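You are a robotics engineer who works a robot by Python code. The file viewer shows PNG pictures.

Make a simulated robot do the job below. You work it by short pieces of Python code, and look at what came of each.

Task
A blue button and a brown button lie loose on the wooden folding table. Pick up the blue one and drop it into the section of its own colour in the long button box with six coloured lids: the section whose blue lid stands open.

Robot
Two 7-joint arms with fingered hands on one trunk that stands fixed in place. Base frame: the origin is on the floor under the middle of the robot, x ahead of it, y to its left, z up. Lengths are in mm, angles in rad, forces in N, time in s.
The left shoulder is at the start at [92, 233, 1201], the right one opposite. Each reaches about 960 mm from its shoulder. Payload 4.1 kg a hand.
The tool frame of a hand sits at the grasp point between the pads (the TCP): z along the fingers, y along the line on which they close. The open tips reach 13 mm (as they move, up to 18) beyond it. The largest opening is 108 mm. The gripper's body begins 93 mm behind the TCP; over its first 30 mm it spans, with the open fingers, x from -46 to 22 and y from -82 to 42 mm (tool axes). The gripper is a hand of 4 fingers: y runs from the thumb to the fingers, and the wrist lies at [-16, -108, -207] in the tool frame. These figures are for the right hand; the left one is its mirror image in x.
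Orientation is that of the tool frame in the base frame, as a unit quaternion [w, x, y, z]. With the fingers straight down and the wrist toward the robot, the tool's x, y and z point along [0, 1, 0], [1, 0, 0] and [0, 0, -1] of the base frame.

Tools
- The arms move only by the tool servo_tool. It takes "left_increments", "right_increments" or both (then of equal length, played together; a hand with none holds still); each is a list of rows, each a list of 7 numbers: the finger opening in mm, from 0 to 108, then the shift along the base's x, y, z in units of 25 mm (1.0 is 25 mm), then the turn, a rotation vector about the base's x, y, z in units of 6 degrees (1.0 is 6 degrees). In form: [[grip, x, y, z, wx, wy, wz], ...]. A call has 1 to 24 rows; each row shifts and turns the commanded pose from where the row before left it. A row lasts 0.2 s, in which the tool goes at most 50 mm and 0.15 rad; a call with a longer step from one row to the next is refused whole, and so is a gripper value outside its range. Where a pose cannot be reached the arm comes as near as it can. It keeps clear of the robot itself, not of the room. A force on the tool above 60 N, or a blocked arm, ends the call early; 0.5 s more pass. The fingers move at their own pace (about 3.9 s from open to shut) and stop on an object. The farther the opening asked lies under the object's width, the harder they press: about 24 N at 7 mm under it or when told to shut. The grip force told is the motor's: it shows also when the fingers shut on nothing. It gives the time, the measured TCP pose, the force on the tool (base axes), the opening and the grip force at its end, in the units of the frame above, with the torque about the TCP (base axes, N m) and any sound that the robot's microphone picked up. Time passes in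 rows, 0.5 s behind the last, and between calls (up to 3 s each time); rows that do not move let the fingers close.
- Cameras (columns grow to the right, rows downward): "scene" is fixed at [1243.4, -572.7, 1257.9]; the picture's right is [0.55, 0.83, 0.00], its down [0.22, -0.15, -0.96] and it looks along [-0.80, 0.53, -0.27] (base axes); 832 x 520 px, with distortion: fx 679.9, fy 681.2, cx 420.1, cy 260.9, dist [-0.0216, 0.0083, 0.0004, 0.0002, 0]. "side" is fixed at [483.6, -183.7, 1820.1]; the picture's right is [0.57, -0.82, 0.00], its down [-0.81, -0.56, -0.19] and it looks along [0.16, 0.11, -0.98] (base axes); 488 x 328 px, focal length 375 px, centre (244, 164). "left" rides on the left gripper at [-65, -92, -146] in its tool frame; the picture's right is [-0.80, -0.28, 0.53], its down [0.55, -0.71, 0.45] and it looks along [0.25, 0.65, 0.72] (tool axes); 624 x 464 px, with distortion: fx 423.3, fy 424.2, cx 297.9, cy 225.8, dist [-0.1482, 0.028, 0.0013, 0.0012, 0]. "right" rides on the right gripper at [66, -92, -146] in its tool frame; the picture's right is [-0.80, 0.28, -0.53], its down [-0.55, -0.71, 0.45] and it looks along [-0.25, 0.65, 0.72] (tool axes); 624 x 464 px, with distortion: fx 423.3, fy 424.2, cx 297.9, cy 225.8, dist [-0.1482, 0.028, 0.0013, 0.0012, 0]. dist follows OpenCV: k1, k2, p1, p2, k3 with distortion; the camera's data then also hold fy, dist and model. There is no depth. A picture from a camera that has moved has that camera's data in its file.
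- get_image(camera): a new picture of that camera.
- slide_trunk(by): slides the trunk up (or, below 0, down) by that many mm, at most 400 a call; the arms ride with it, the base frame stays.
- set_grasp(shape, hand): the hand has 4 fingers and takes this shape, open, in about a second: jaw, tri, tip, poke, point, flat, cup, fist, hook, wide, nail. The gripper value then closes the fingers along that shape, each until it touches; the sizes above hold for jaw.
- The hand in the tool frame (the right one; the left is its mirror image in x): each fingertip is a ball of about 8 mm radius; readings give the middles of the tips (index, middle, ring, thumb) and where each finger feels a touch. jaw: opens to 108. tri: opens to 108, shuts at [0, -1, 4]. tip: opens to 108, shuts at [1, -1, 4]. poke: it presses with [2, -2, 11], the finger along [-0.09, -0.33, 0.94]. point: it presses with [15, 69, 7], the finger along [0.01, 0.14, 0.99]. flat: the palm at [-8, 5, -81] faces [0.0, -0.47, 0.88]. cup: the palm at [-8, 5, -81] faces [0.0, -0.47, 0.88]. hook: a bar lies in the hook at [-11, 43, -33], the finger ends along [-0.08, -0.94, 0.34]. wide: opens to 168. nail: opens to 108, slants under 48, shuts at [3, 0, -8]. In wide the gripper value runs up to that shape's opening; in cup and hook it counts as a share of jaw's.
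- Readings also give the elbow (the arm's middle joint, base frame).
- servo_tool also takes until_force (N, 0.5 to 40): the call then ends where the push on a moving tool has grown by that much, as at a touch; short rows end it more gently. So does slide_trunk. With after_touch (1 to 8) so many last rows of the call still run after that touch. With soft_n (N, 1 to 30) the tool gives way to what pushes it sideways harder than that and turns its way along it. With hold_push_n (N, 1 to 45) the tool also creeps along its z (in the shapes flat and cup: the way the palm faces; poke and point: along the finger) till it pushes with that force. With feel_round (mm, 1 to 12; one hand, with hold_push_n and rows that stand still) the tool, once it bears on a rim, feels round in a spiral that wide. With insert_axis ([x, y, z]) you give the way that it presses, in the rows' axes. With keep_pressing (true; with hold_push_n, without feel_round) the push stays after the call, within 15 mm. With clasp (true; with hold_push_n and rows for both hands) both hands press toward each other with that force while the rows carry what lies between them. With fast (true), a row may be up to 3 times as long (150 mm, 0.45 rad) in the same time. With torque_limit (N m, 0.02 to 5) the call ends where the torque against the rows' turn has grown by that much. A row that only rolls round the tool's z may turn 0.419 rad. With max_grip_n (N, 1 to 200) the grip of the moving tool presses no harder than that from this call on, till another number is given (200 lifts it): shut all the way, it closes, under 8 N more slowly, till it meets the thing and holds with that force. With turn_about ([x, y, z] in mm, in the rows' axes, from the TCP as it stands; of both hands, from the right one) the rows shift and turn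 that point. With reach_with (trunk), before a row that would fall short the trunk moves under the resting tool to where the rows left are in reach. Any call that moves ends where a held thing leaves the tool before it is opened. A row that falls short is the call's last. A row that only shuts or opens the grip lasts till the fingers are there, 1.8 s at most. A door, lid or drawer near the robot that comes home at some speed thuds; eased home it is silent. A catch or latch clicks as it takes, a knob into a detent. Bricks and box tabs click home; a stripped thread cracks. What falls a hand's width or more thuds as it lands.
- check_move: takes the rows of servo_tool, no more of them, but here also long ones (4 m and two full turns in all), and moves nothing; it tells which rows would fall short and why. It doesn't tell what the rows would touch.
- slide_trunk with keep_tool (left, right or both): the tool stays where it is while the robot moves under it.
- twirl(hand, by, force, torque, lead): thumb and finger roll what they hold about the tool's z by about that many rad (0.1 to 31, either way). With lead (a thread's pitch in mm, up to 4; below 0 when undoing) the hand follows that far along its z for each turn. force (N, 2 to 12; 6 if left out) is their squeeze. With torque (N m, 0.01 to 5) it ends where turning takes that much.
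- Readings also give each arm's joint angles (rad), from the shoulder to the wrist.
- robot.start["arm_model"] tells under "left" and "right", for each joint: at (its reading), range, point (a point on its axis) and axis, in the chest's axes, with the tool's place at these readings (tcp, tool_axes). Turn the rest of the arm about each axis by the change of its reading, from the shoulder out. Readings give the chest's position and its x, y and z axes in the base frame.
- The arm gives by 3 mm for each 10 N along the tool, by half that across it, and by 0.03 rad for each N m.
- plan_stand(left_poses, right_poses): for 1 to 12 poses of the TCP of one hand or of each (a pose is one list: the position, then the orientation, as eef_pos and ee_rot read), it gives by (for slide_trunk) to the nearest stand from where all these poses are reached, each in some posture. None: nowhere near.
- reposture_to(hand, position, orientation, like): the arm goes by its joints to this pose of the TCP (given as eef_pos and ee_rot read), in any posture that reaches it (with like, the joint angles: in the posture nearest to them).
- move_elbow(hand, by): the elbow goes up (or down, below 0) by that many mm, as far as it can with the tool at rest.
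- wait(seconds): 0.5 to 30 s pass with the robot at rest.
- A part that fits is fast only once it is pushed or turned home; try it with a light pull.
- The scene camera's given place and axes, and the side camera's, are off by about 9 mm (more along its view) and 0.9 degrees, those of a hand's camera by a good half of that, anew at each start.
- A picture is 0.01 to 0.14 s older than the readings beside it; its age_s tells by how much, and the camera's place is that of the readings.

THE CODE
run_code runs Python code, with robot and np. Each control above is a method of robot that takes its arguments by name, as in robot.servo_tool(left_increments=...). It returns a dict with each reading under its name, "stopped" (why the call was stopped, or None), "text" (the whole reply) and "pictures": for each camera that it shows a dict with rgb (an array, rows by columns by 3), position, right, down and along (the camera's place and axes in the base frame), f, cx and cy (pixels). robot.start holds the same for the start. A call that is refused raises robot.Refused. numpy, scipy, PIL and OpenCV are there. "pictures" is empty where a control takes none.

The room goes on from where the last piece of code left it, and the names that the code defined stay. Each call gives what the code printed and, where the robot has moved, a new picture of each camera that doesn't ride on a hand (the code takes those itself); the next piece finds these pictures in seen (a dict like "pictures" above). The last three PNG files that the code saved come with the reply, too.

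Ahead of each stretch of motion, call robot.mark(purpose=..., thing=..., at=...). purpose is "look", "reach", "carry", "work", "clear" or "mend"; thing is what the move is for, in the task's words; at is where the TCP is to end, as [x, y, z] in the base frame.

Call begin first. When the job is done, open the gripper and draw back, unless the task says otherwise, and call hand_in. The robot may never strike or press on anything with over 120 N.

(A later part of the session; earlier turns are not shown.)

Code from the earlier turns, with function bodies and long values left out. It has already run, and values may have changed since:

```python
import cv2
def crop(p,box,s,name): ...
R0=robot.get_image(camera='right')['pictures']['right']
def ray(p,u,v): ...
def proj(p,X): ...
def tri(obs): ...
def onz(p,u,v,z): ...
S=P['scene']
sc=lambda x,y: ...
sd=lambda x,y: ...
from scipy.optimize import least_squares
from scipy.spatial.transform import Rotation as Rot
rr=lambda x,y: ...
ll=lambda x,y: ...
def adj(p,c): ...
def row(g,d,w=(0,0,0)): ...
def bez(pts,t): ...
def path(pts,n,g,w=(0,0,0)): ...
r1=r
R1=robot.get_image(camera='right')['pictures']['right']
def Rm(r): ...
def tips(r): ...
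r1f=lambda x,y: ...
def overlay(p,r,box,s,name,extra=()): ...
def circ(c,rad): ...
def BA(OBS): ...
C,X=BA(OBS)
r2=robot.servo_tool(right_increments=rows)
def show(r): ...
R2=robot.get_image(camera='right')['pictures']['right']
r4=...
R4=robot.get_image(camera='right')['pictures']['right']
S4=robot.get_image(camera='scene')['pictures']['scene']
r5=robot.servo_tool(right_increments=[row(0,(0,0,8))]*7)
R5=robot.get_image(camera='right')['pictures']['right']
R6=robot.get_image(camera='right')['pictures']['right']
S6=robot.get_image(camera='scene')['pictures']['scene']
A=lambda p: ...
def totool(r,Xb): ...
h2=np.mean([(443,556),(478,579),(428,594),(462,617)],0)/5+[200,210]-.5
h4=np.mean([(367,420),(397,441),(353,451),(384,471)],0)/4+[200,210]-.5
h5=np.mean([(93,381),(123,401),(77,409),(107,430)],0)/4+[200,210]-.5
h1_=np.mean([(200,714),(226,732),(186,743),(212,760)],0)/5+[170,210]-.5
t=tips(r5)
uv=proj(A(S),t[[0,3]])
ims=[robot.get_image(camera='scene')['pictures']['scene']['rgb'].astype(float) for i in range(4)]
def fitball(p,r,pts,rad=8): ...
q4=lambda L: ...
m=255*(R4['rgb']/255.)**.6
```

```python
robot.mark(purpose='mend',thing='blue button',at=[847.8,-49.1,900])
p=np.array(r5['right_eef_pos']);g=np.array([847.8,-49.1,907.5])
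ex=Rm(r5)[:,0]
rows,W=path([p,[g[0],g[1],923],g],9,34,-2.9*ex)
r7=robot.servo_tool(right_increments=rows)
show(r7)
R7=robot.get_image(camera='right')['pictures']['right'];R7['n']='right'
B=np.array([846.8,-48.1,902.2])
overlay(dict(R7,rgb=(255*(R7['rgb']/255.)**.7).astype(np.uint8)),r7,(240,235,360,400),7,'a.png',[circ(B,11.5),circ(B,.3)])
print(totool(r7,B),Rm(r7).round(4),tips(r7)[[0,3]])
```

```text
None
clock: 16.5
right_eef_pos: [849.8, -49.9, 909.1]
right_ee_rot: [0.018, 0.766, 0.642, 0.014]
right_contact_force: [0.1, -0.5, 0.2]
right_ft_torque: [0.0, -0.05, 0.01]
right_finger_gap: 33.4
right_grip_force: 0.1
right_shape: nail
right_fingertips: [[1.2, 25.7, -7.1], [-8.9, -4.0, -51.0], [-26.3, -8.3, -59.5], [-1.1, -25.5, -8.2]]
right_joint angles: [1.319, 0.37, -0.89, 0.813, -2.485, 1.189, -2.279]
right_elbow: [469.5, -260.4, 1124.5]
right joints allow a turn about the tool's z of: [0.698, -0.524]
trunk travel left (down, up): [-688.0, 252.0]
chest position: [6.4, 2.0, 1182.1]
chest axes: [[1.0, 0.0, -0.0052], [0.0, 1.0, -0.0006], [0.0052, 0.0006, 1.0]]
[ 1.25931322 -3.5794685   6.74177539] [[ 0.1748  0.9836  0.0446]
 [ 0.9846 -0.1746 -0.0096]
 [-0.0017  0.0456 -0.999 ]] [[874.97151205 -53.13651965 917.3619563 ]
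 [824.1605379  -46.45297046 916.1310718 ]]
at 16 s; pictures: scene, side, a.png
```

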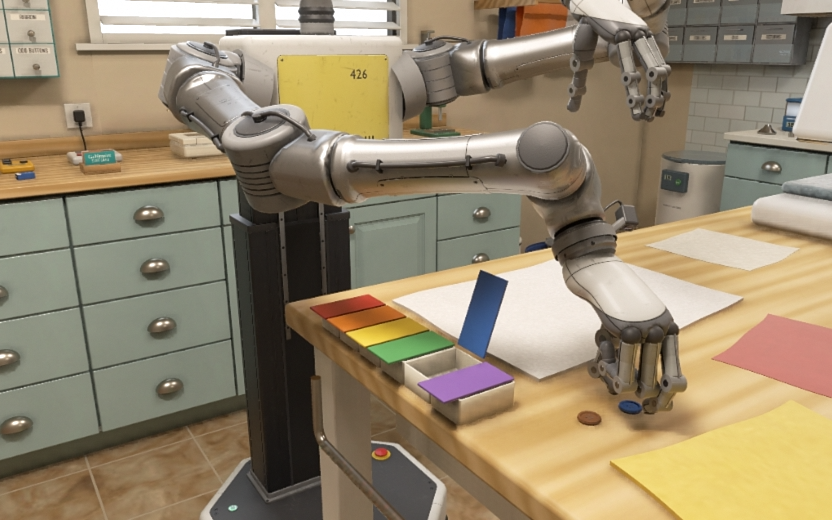

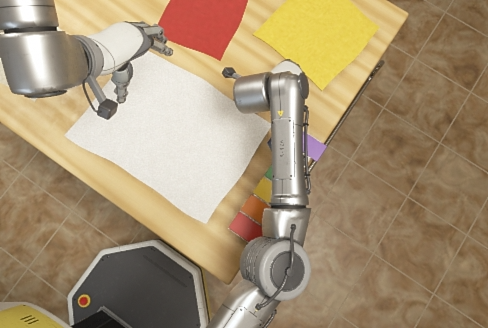

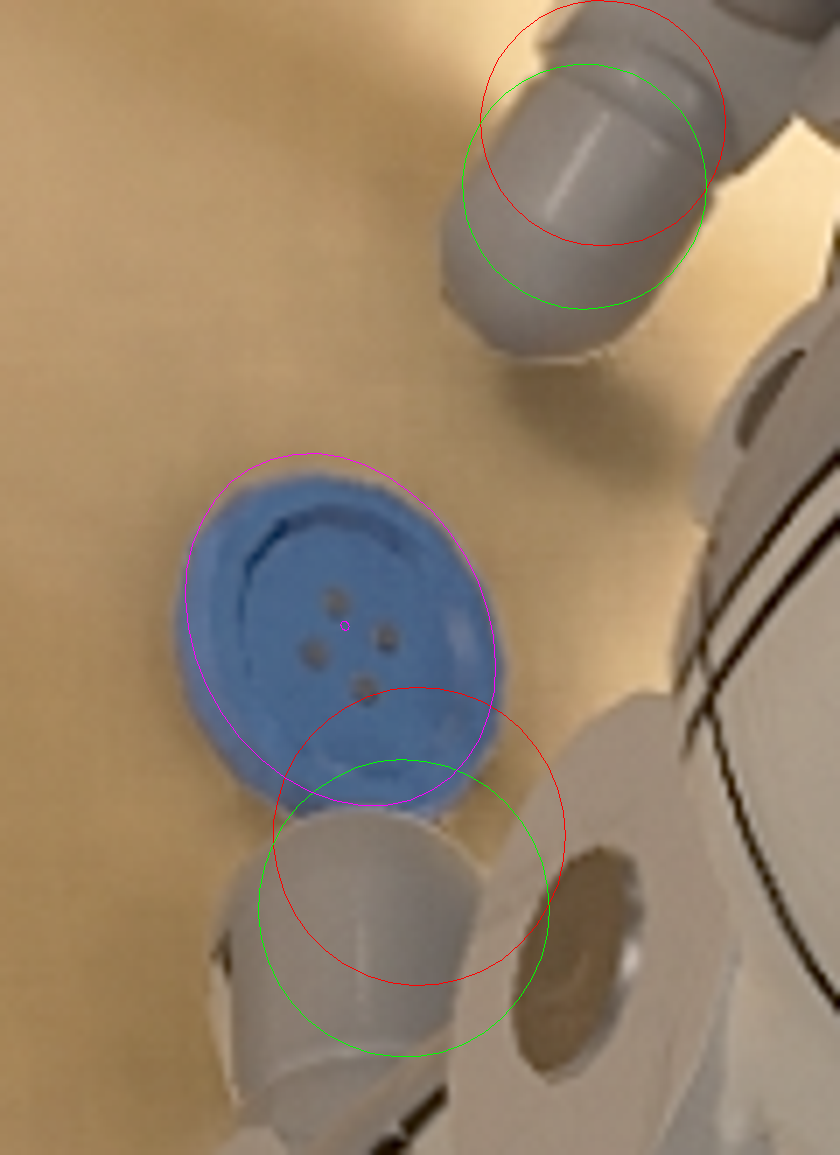

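```python
cs=[];Bs=[]
for p,r in((R0,robot.start),(R1,r1),(R2,r2),(R4,r4),(R5,r5),(R7,r7)):
    c=totool(r,p['position']);Bm=Rm(r).T@np.stack([p['right'],p['down'],p['along']],1);cs.append(c);Bs.append(Bm)
    print(c.round(1),Bm[:,2].round(4))
Bm=Rot.from_matrix(np.array(Bs)).mean().as_matrix()
CT=adj(dict(R7,position=np.mean(cs,0),right=Bm[:,0],down=Bm[:,1],along=Bm[:,2]),C['right'])
h7=np.mean([(336,603),(386,638),(314,654),(365,690)],0)/7+[240,235]-.5
def ball(pts,z):
    rs=[ray(CT,*q) for q in pts]
    f=lambda x:[np.linalg.norm(np.cross(np.array([x[0],x[1],z])-o,w))-7.8 for o,w in rs]
    c0=onz(CT,*np.mean(pts,0),z)
    best=min((least_squares(f,c0[:2]+d) for d in([0,6],[0,-6],[-6,0])),key=lambda s:s.cost)
    return best.x.round(1)
q7=lambda L:[(240+x/7-.5,235+y/7-.5) for x,y in L]
print('R4 idx',ball(q4([(452,190),(455,250),(500,335),(580,380),(640,382),(715,350)]),-7.7),'th',ball(q4([(245,790),(300,725),(380,675),(450,660),(520,675),(590,725),(620,765)]),-8.5),'btn',onz(CT,*h4,-.9).round(1))
print('R7 idx',ball(q7([(442,240),(443,280),(480,335),(540,360),(580,360),(620,345)]),-7.7),'th',ball(q7([(215,920),(240,865),(300,820),(360,806),(420,820),(460,850),(480,880)]),-8.5),'btn',onz(CT,*h7,6.8).round(1))
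print('R2 btn',onz(CT,*h2,6.9).round(1))
print('R5 btn',onz(CT,*h5,19.8).round(1))
```

```text
[  66.3  -93.2 -147.1] [-0.2514  0.6492  0.7178]
[  65.8  -91.9 -145.9] [-0.25    0.6498  0.7178]
[  65.4  -91.8 -144.8] [-0.2501  0.6511  0.7166]
[  66.9  -92.4 -145.5] [-0.2483  0.6515  0.7168]
[  66.1  -92.9 -145.4] [-0.2474  0.6507  0.7178]
[  66.   -94.9 -145.1] [-0.2483  0.648   0.72  ]
R4 idx [ 2.6 13.7] th [  1.8 -18.6] btn [ 2.6 -2.7 -0.9]
R7 idx [ 1.5 23.4] th [  0.5 -26.5] btn [-0.  -1.6  6.8]
R2 btn [-0.3 -1.4  6.9]
R5 btn [26.6 -4.3 19.8]
at 16 s; pictures: none, as the robot has not moved
```

```python
robot.mark(purpose='mend',thing='blue button',at=[847.8,-50,900])
rows=[row(34,(0,-.35,-2.5))]*2+[row(34,(0,0,-1))]*9
r8=robot.servo_tool(right_increments=rows,until_force=4)
show(r8)
if r8['stopped'] and 896<r8['right_eef_pos'][2]<904:
    r9=robot.servo_tool(right_increments=[row(0,(0,0,0))]*8,max_grip_n=5,hold_push_n=4.5)
    show(r9)
else: r9=r8
R9=robot.get_image(camera='right')['pictures']['right'];R9['n']='right'
S9=robot.get_image(camera='scene')['pictures']['scene'];S9['n']='scene'
gam=lambda p:dict(p,rgb=(255*(p['rgb']/255.)**.65).astype(np.uint8))
crop(gam(R9),(250,265,350,375),10,'a.png');crop(gam(S9),(590,380,670,430),14,'b.png')
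print(R9['position'],R4['position'])
```

```text
stopped in row 8 (right hand): the force on the tool changed by as much as was asked; the commanded pose now lies on the row's line, as far along as the tool got
clock: 18.5
right_eef_pos: [848.2, -47.9, 900.2]
right_ee_rot: [0.017, 0.766, 0.642, 0.013]
right_contact_force: [0.2, -0.6, 1.3]
right_ft_torque: [0.03, 0.04, -0.01]
right_finger_gap: 34.4
right_grip_force: 0.1
right_shape: nail
right_fingertips: [[0.8, 25.5, -8.5], [-8.9, -4.0, -51.0], [-26.3, -8.3, -59.5], [0.3, -24.7, -9.0]]
right_touch: [-, -, -, [4.9, -20.8, -0.4]]
right_joint angles: [1.314, 0.367, -0.897, 0.812, -2.487, 1.18, -2.274]
right_elbow: [468.5, -258.1, 1120.0]
right joints allow a turn about the tool's z of: [0.698, -0.524]
trunk travel left (down, up): [-688.0, 252.0]
chest position: [6.2, 2.1, 1182.1]
chest axes: [[1.0, 0.0, -0.0051], [0.0, 1.0, -0.0007], [0.0051, 0.0007, 1.0]]
stopped in row 8 (right hand): the force on the tool changed by as much as was asked; the commanded pose now lies on the row's line, as far along as the tool got
None
clock: 21.1
right_eef_pos: [848.4, -47.8, 899.7]
right_ee_rot: [0.017, 0.766, 0.642, 0.014]
right_contact_force: [0.3, -0.9, 4.4]
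right_mean force: [0.13, -0.36, 4.23]
right_ft_torque: [0.03, 0.01, -0.01]
right_finger_gap: 17.6
right_grip_force: 4.9
right_shape: nail
right_fingertips: [[1.3, 16.2, -7.7], [-9.0, -2.3, -61.2], [-27.3, -6.5, -68.5], [0.8, -17.1, -9.0]]
right_touch: [[1.0, 11.9, -0.8], -, -, [1.7, -12.6, -4.0]]
right_joint angles: [1.312, 0.365, -0.897, 0.81, -2.487, 1.175, -2.274]
right_elbow: [469.7, -261.3, 1123.3]
right joints allow a turn about the tool's z of: [0.698, -0.524]
trunk travel left (down, up): [-688.0, 252.0]
chest position: [4.3, 0.5, 1181.1]
chest axes: [[1.0, 0.0001, -0.0046], [-0.0001, 1.0, -0.0007], [0.0046, 0.0007, 1.0]]
[ 761.    34.4 1041.8] [ 765.9    8.4 1047.2]
at 21 s; pictures: scene, side, a.png, b.png
```

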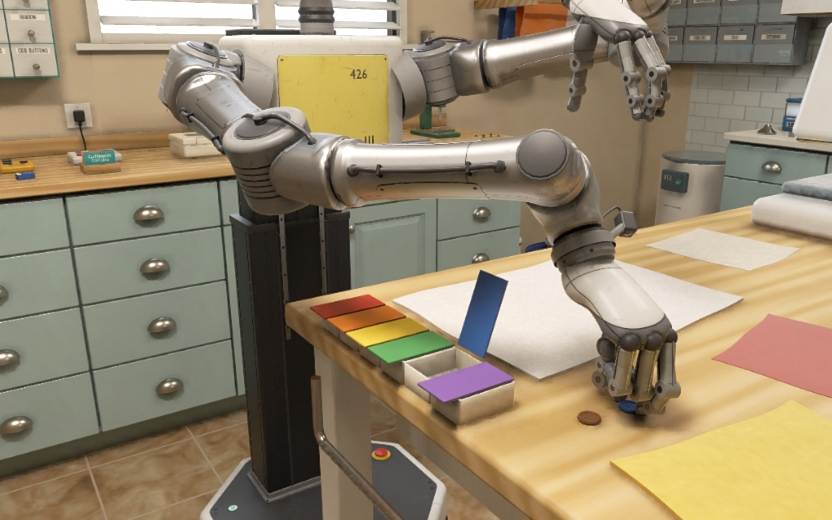

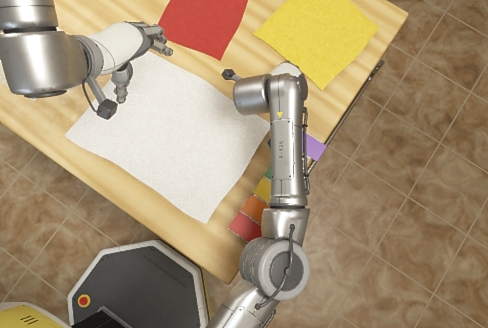

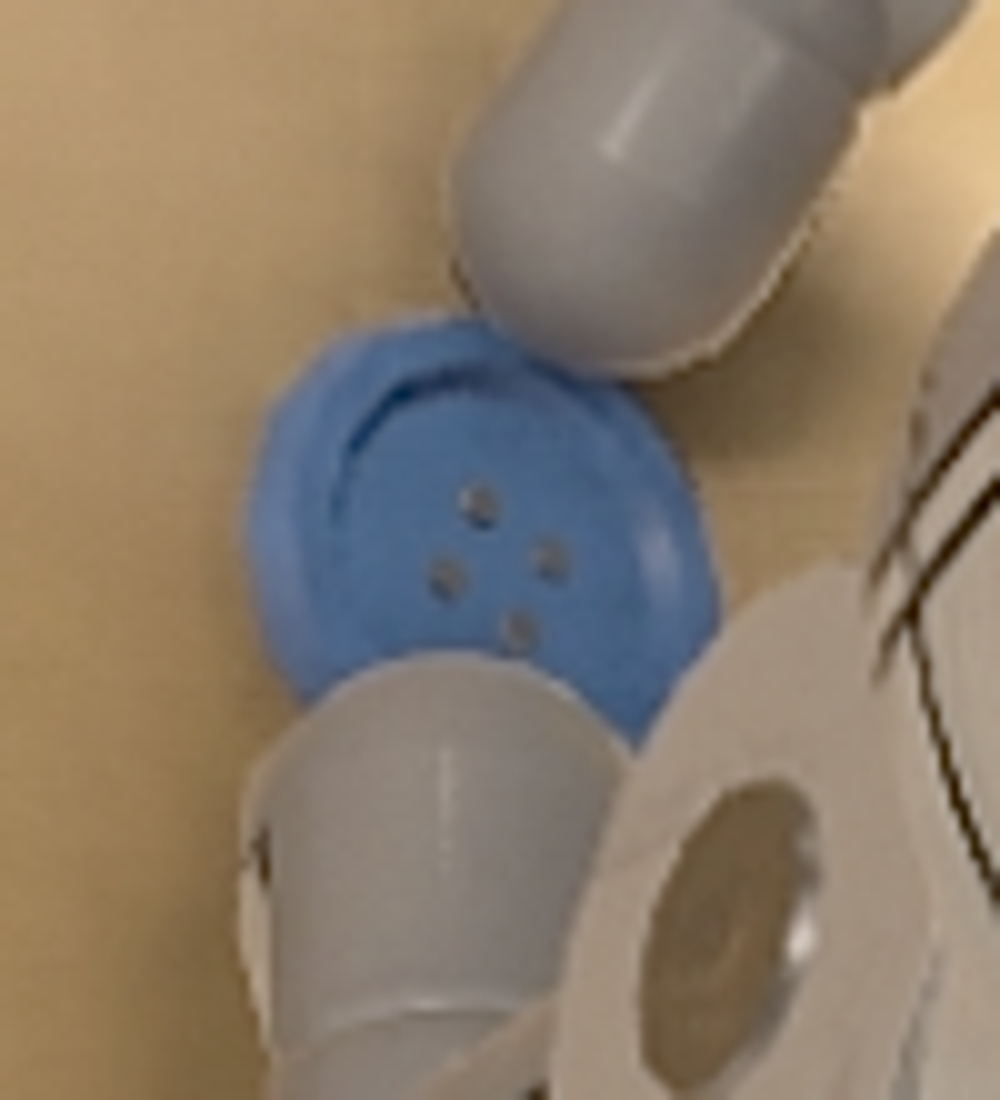

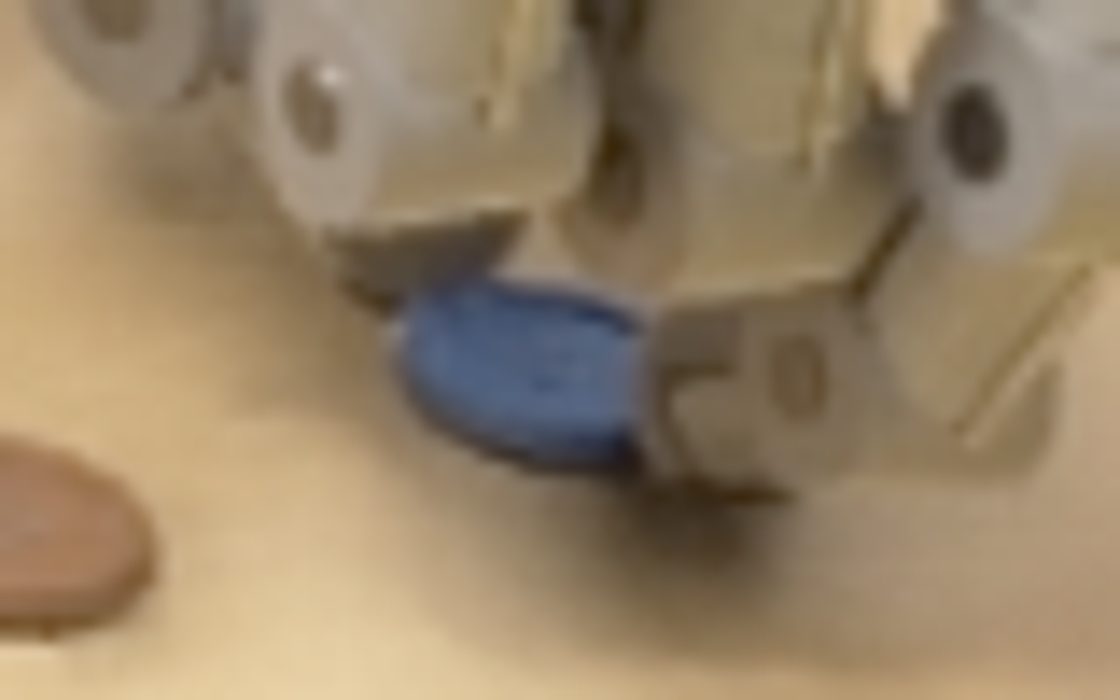

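```python
robot.mark(purpose='carry',thing='blue button',at=[848,-48,950])
r10=robot.servo_tool(right_increments=[row(0,(0,0,d)) for d in (1.5,3,5.5,8,8,8,8,8)],max_grip_n=5)
show(r10)
R10=robot.get_image(camera='right')['pictures']['right'];R10['n']='right'
S10=robot.get_image(camera='scene')['pictures']['scene'];S10['n']='scene'
crop(gam(R10),(200,210,400,440),4,'a.png');crop(gam(S10),(560,310,700,440),7,'b.png')
```

```text
stopped in row 7 (right hand): the held thing left the tool; the commanded pose is now the measured one
clock: 22.7
right_eef_pos: [848.3, -48.7, 935.1]
right_ee_rot: [0.018, 0.767, 0.642, 0.014]
right_contact_force: [0.0, -0.5, -0.3]
right_ft_torque: [-0.01, -0.02, -0.01]
right_finger_gap: 8.4
right_grip_force: 0.1
right_shape: nail
right_fingertips: [[2.8, 11.6, -7.2], [-8.6, -4.9, -51.9], [-27.0, -7.9, -60.2], [1.4, -12.4, -9.8]]
right_joint angles: [1.353, 0.389, -0.894, 0.834, -2.456, 1.222, -2.283]
right_elbow: [469.7, -264.5, 1140.4]
right joints allow a turn about the tool's z of: [0.698, -0.524]
trunk travel left (down, up): [-688.0, 252.0]
chest position: [6.7, 0.4, 1180.7]
chest axes: [[1.0, 0.0, -0.0051], [0.0, 1.0, -0.0006], [0.0051, 0.0006, 1.0]]
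stopped in row 7 (right hand): the held thing left the tool; the commanded pose is now the measured one
at 23 s; pictures: scene, side, a.png, b.png
```

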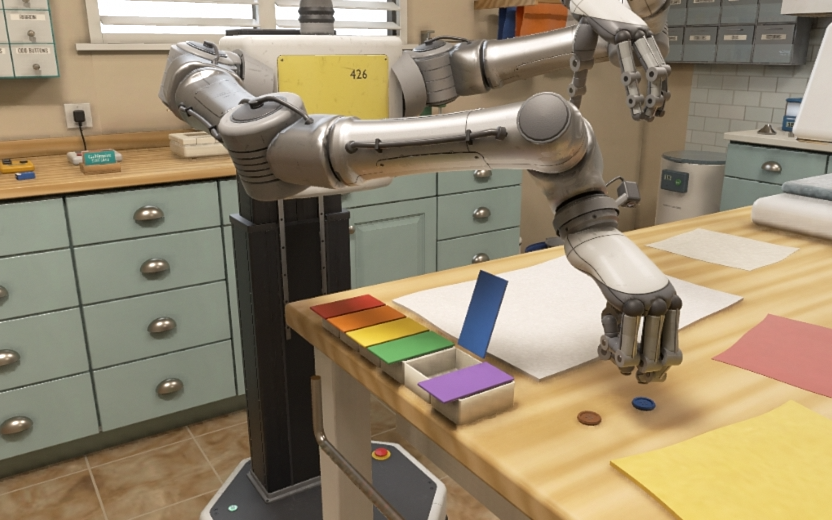

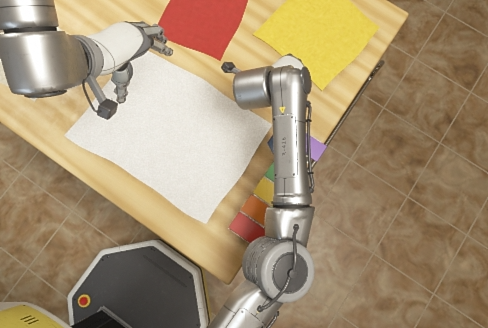

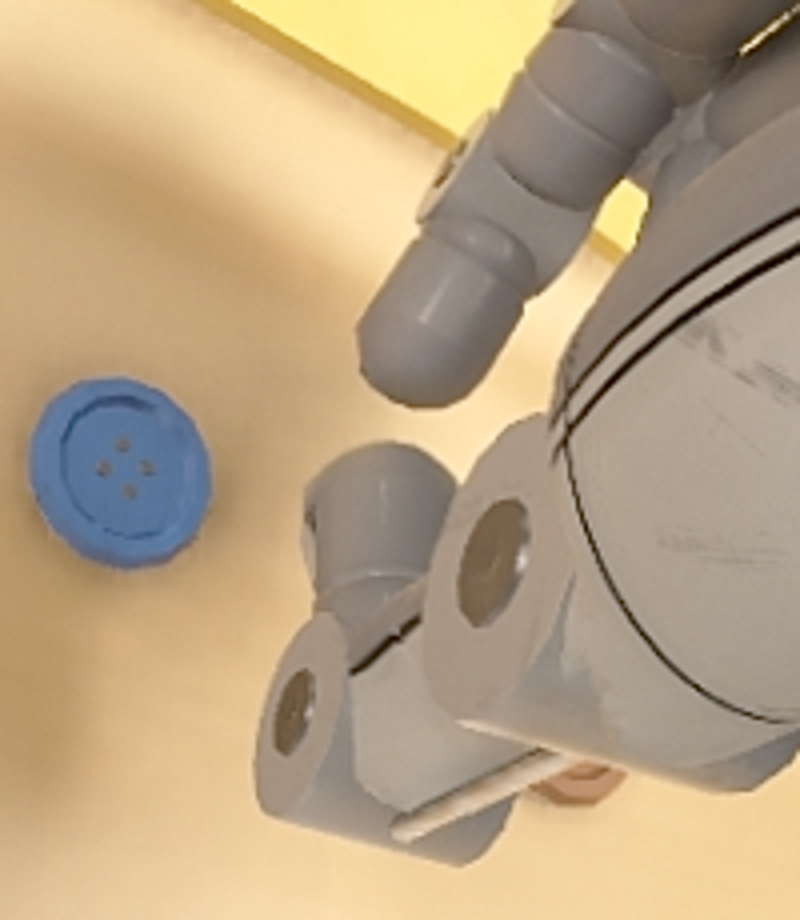

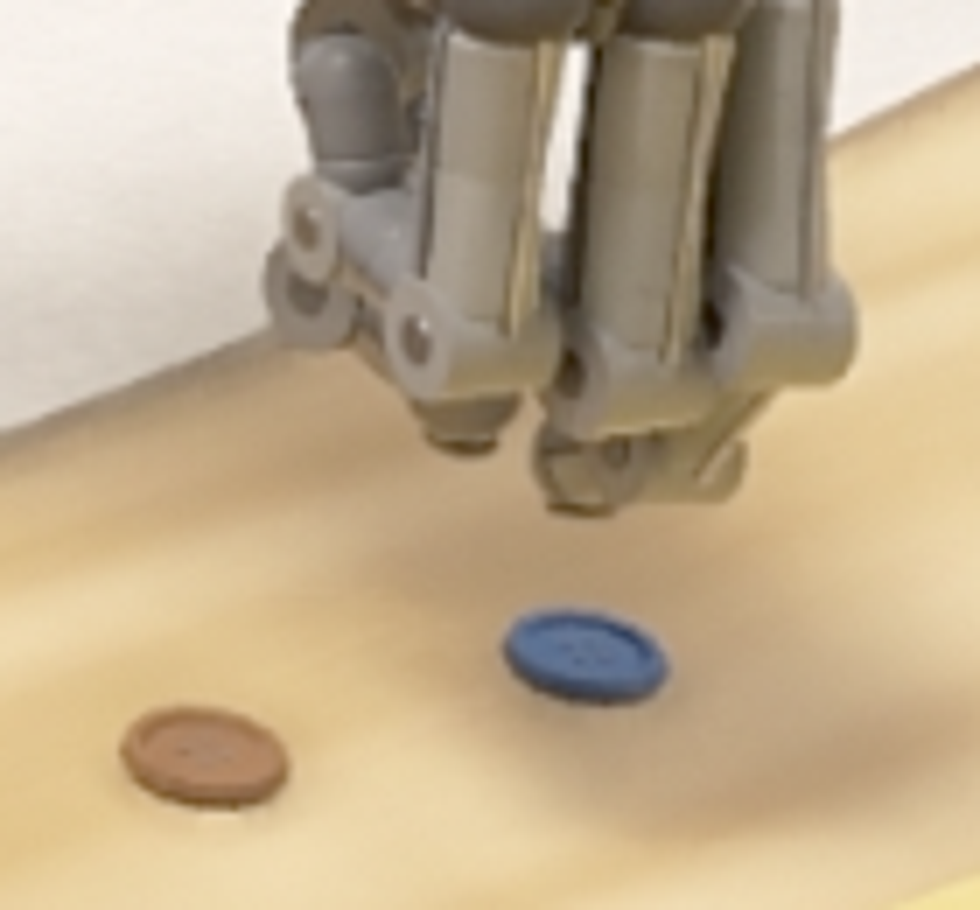

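```python
h9=np.mean([(480,502),(551,558),(446,578),(519,632)],0)/10+[250,265]-.5
print('pinch2',onz(CT,*h9,-1.9).round(1),tri([(A(R9),*h9),(A(S),590+555/14-.5,380+368/14-.5)]))
h10=np.mean([(122,444),(147,467),(104,468),(129,492)],0)/4+[200,210]-.5
B=onz(A(R10),*h10,902.2);print(B,tri([(A(R10),*h10),(A(S),560+586/7-.5,310+652/7-.5)]))
def tcp_cam(p):
    Rr=np.stack([p['right'],p['down'],p['along']],1)@Bm.T
    return p['position']-Rr@np.mean(cs,0),Rr
pc,Rr=tcp_cam(R10);print(pc,r10['right_eef_pos'])
g=B-(-1.5)*Rr[:,0]-(-2.)*Rr[:,1];g[2]=906.5;print(g)
robot.mark(purpose='mend',thing='blue button',at=[float(g[0]),float(g[1]),900])
rows,W=path([pc,[g[0],g[1],930],g],9,34)
r11=robot.servo_tool(right_increments=rows)
show(r11)
R11=robot.get_image(camera='right')['pictures']['right'];R11['n']='right'
crop(gam(R11),(250,265,350,375),10,'a.png')
pc,Rr=tcp_cam(R11);print(pc,(B-pc)@Rr,(proj(A(R11),B)[0]+.5-[250,265])*10)
```

```text
pinch2 [ 0.3 -1.8 -1.9] (array([845.5, -47.4, 902.3]), [0.1, 0.1])
[849.42215213 -32.0761935  902.2       ] (array([849.6, -31.5, 902.8]), [0.5, 0.5])
[848.18428059 -49.71932483 934.47991221] [848.3, -48.7, 935.1]
[851.65280596 -30.9505339  906.5       ]
None
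clock: 24.9
right_eef_pos: [852.5, -30.6, 905.4]
right_ee_rot: [0.016, 0.766, 0.643, 0.013]
right_contact_force: [0.8, 0.7, 0.3]
right_ft_torque: [0.06, -0.02, -0.01]
right_finger_gap: 33.3
right_grip_force: 0.1
right_shape: nail
right_fingertips: [[0.9, 24.6, -6.4], [-8.9, -4.3, -51.2], [-27.0, -7.9, -60.2], [-1.2, -25.1, -9.0]]
right_joint angles: [1.351, 0.321, -0.909, 0.74, -2.477, 1.164, -2.276]
right_elbow: [469.8, -238.7, 1131.7]
right joints allow a turn about the tool's z of: [0.524, -0.524]
trunk travel left (down, up): [-688.0, 252.0]
chest position: [6.8, 0.5, 1180.7]
chest axes: [[1.0, 0.0, -0.0053], [0.0, 1.0, -0.0007], [0.0053, 0.0007, 1.0]]
[852.43159542 -30.45918286 905.22826599] [-2.11506013 -2.81050497  2.91035604] [477.4563109  644.36521296]
at 25 s; pictures: scene, side, a.png
```

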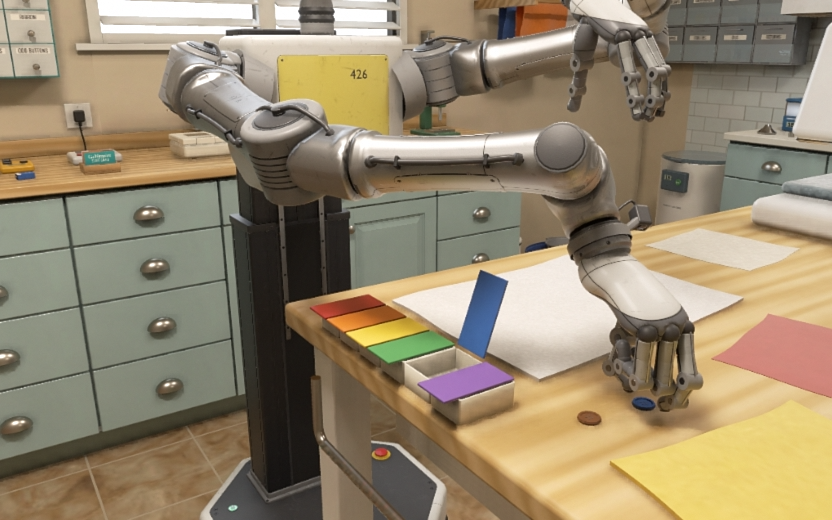

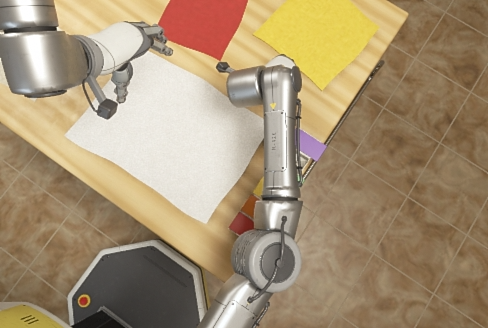

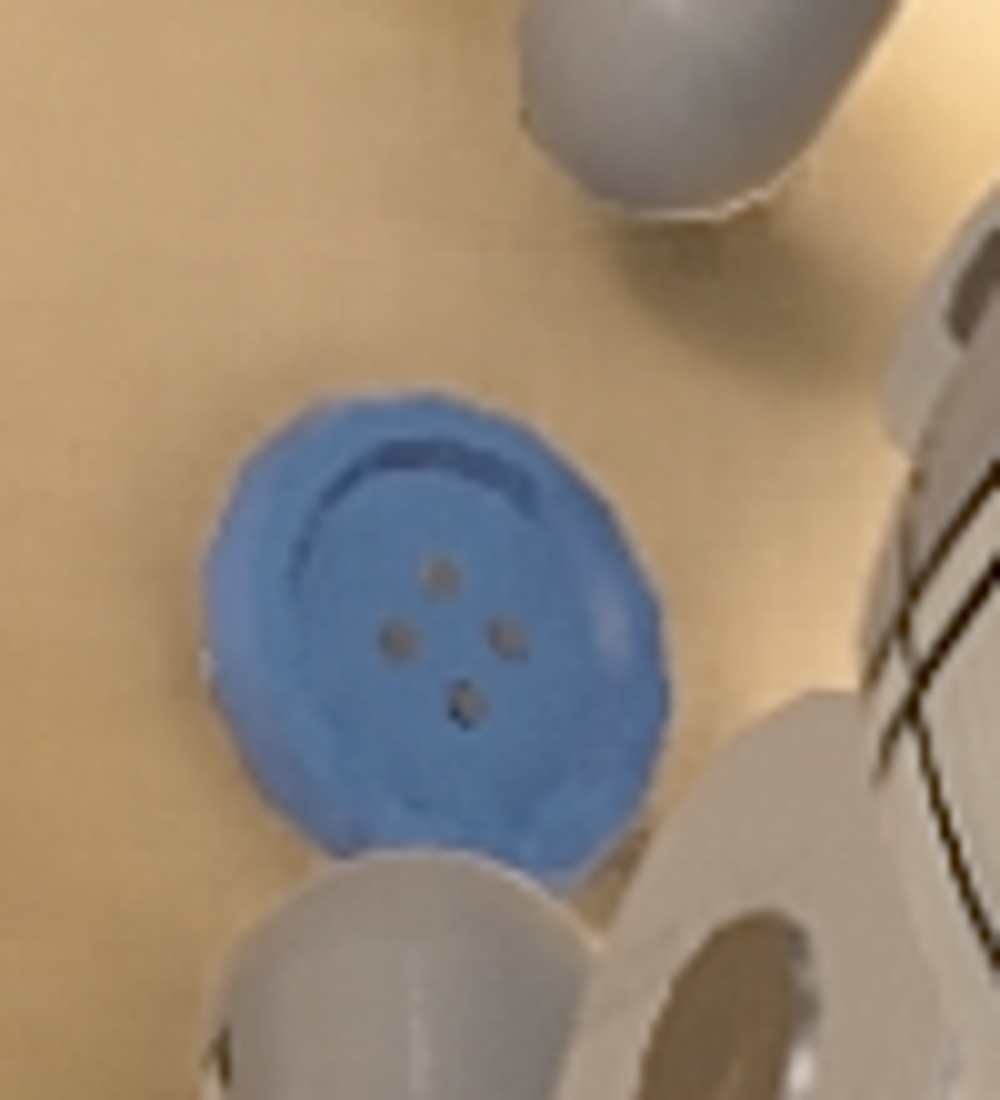

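```python
rows=[row(34,(0,0,-2))]+[row(34,(0,0,-1))]*8
r12=robot.servo_tool(right_increments=rows,until_force=3)
show(r12)
R12=robot.get_image(camera='right')['pictures']['right'];R12['n']='right'
crop(gam(R12),(250,265,350,375),10,'a.png')
h11=np.mean([(441,578),(509,638),(398,640),(464,703)],0)/10+[250,265]-.5
def gray(p):
    g=np.log(p['rgb'][:,:,2].astype(np.float32)+8)-np.log(p['rgb'][:,:,0].astype(np.float32)+8);return cv2.resize(g[250:400,230:370],None,fx=5,fy=5,interpolation=cv2.INTER_CUBIC)
c11=np.round((h11+.5-[230,250])*5).astype(int);TP=gray(R11)[c11[1]-45:c11[1]+42,c11[0]-48:c11[0]+48]
def holes(p):
    m=cv2.matchTemplate(gray(p),TP,cv2.TM_CCOEFF_NORMED);_,s,_,l=cv2.minMaxLoc(m)
    return (np.array(l)+[48,45])/5+[230,250]-.5,s
for p in (R4,R9,R11,R12):
    h,s=holes(p);print(h,round(s,2),onz(CT,*h,-1.8).round(1),tcp_cam(p)[0].round(1))
```

```text
stopped in row 7 (right hand): the force on the tool changed by as much as was asked; the commanded pose now lies on the row's line, as far along as the tool got
clock: 26.9
right_eef_pos: [852.3, -30.4, 901.2]
right_ee_rot: [0.016, 0.766, 0.643, 0.013]
right_contact_force: [0.4, 0.3, 1.4]
right_ft_torque: [0.05, 0.03, 0.0]
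right_finger_gap: 33.4
right_grip_force: 0.1
right_shape: nail
right_fingertips: [[0.9, 24.6, -6.4], [-8.9, -4.3, -51.2], [-27.0, -7.9, -60.2], [-1.2, -25.1, -9.0]]
right_touch: [-, -, -, [3.7, -20.5, 0.3]]
right_joint angles: [1.347, 0.318, -0.913, 0.73, -2.477, 1.154, -2.278]
right_elbow: [469.1, -235.6, 1130.5]
right joints allow a turn about the tool's z of: [0.524, -0.524]
trunk travel left (down, up): [-688.0, 252.0]
chest position: [6.6, 0.5, 1180.7]
chest axes: [[1.0, 0.0001, -0.005], [-0.0001, 1.0, -0.0008], [0.005, 0.0008, 1.0]]
stopped in row 7 (right hand): the force on the tool changed by as much as was asked; the commanded pose now lies on the row's line, as far along as the tool got
[293.3 321.1] 0.88 [ 2.9 -3.3 -1.8] [845.4 -73.1 901.4]
[299.3 321.1] 0.88 [ 0.3 -1.7 -1.8] [847.2 -48.1 900.5]
[294.9 328.5] 1.0 [ 1.2 -5.9 -1.8] [852.4 -30.5 905.2]
[301.7 325.5] 0.98 [-1.4 -3.  -1.8] [852.7 -30.5 901.7]
at 27 s; pictures: scene, side, a.png
```

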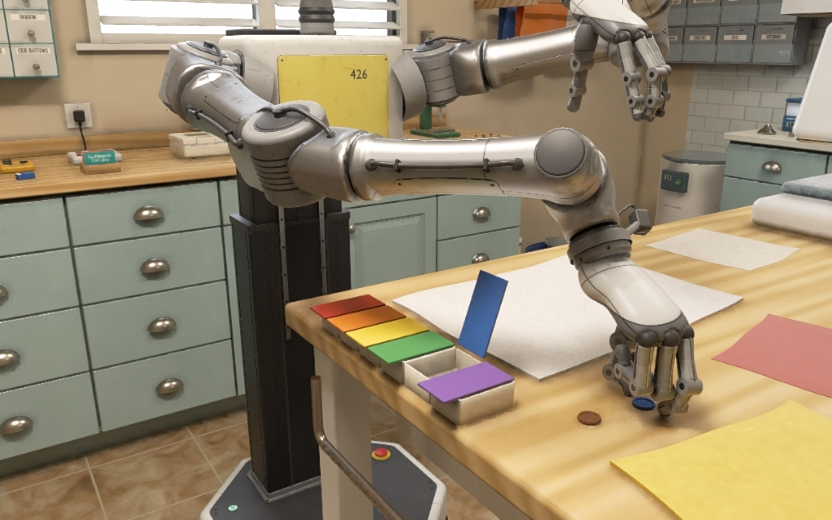

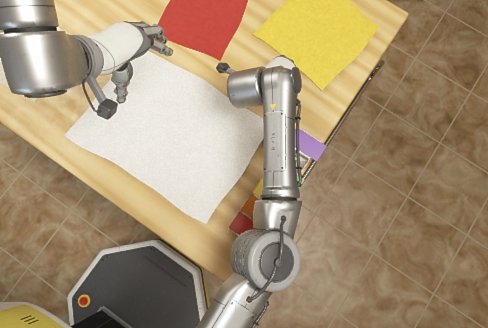

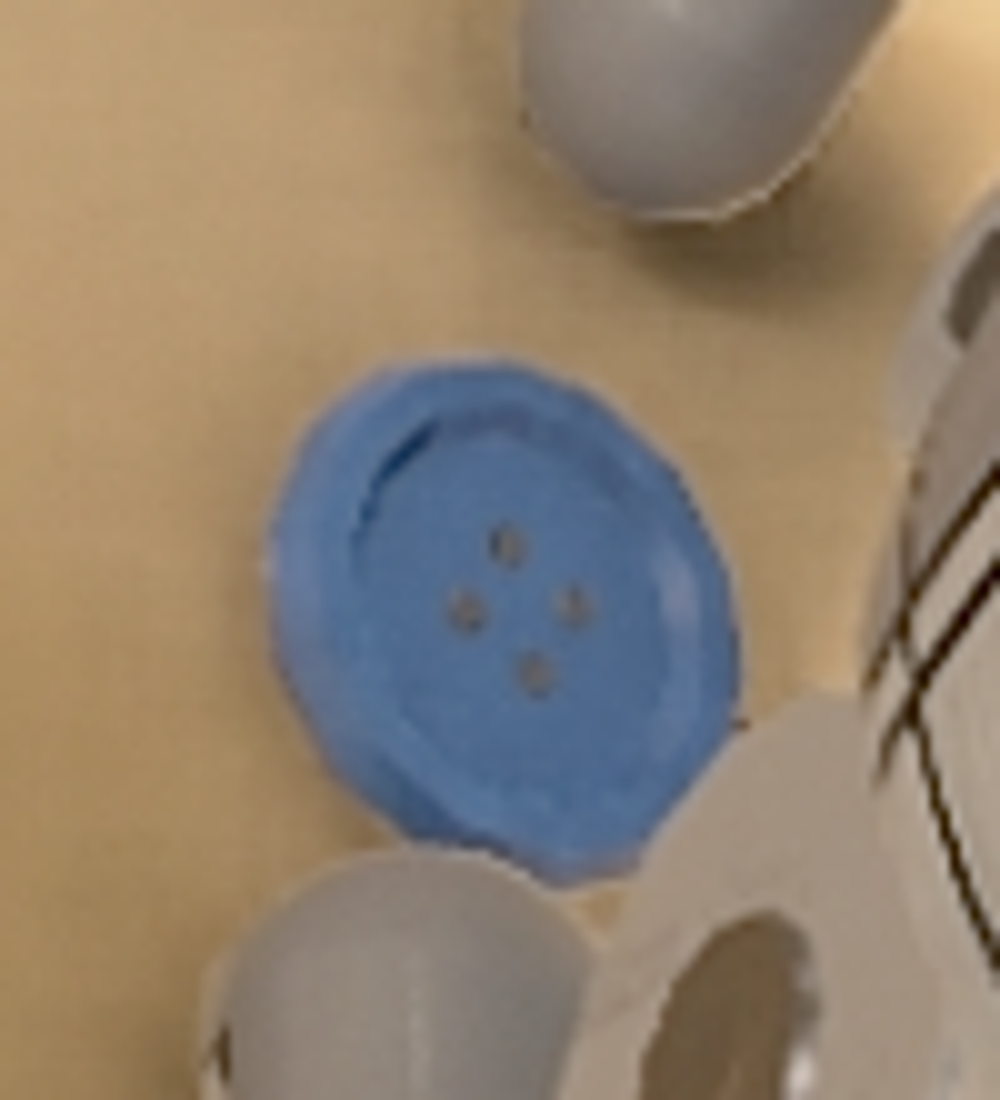

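```python
r13=robot.servo_tool(right_increments=[row(0,(0,0,0))]*9,max_grip_n=2.5,hold_push_n=3)
show(r13)
R13=robot.get_image(camera='right')['pictures']['right'];R13['n']='right'
crop(gam(R13),(250,265,350,375),10,'a.png')
h,s=holes(R13);print(h,round(s,2),onz(CT,*h,-1.8).round(1),tcp_cam(R13)[0].round(1))
```

```text
None
clock: 29.9
right_eef_pos: [852.4, -30.3, 900.9]
right_ee_rot: [0.016, 0.766, 0.643, 0.013]
right_contact_force: [0.3, 0.7, 3.5]
right_mean force: [0.08, 0.4, 3.14]
right_ft_torque: [0.02, 0.04, 0.03]
right_finger_gap: 15.4
right_grip_force: 2.3
right_shape: nail
right_fingertips: [[1.7, 15.9, -7.2], [-9.2, -3.7, -55.5], [-27.2, -5.8, -65.2], [1.0, -15.5, -8.7]]
right_touch: [[-0.3, 12.1, -2.5], -, -, [0.0, -11.2, -2.8]]
right_joint angles: [1.347, 0.316, -0.913, 0.726, -2.478, 1.15, -2.278]
right_elbow: [469.1, -235.6, 1130.5]
right joints allow a turn about the tool's z of: [0.524, -0.524]
trunk travel left (down, up): [-688.0, 252.0]
chest position: [6.3, 0.6, 1180.7]
chest axes: [[1.0, 0.0, -0.0048], [0.0, 1.0, -0.0009], [0.0048, 0.0009, 1.0]]
[296.5 316.1] 0.53 [ 2.3 -0.3 -1.8] [852.9 -30.4 901.4]
at 30 s; pictures: scene, side, a.png
```

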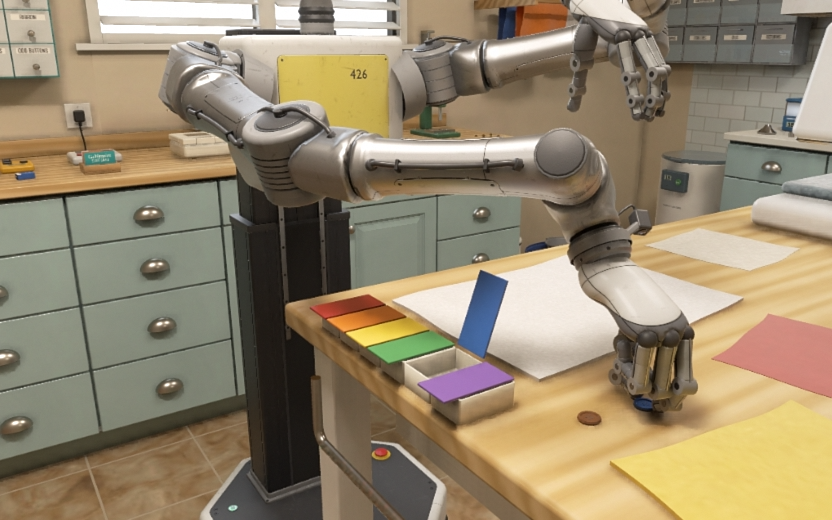

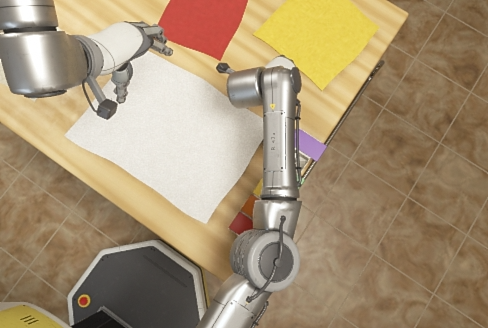

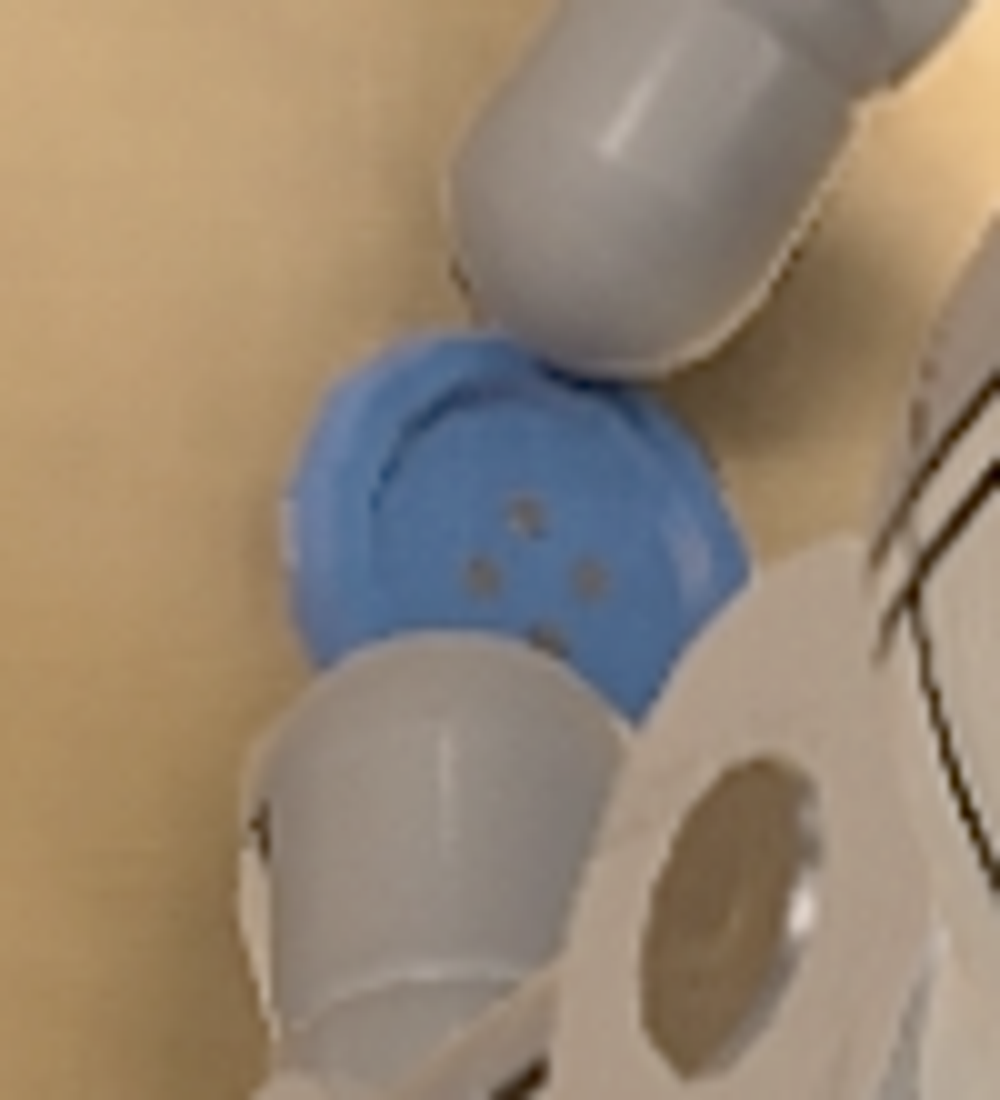

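```python
robot.mark(purpose='carry',thing='blue button',at=[852,-30,920])
r14=robot.servo_tool(right_increments=[row(0,(0,0,d)) for d in (1.5,3,5.5,6,4)],max_grip_n=2.5)
show(r14)
def edge(p):
    a=p['rgb'][250:400,200:370].astype(float);m=(a[:,:,2]>a[:,:,0]*1.15+4)
    ys,xs=np.nonzero(m);return int(m.sum()),round(xs.mean()+200,2),round(ys.mean()+250,2)
print(edge(R13))
R14=robot.get_image(camera='right')['pictures']['right'];print(edge(R14))
S14=robot.get_image(camera='scene')['pictures']['scene']
R15=robot.get_image(camera='right')['pictures']['right'];print(edge(R15))
crop(gam(R15),(250,265,350,375),10,'a.png');crop(gam(S14),(600,355,690,425),12,'b.png')
```

```text
None
clock: 31.3
right_eef_pos: [851.9, -30.6, 920.8]
right_ee_rot: [0.016, 0.766, 0.642, 0.013]
right_contact_force: [0.3, 0.6, 0.3]
right_ft_torque: [0.01, 0.0, 0.01]
right_finger_gap: 14.8
right_grip_force: 2.1
right_shape: nail
right_fingertips: [[1.9, 15.6, -7.3], [-9.2, -3.7, -55.5], [-27.2, -5.8, -65.2], [1.0, -15.5, -8.7]]
right_touch: [[-3.1, 12.2, 0.3], -, -, [-3.3, -11.3, -0.4]]
right_joint angles: [1.367, 0.335, -0.915, 0.756, -2.461, 1.183, -2.278]
right_elbow: [469.7, -240.0, 1136.0]
right joints allow a turn about the tool's z of: [0.524, -0.524]
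trunk travel left (down, up): [-688.0, 252.0]
chest position: [6.8, 0.5, 1180.7]
chest axes: [[1.0, 0.0, -0.0052], [0.0, 1.0, -0.0007], [0.0052, 0.0007, 1.0]]
(1166, np.float64(300.54), np.float64(315.98))
(1168, np.float64(299.08), np.float64(317.32))
(1171, np.float64(299.1), np.float64(317.34))
at 31 s; pictures: scene, side, a.png, b.png
```

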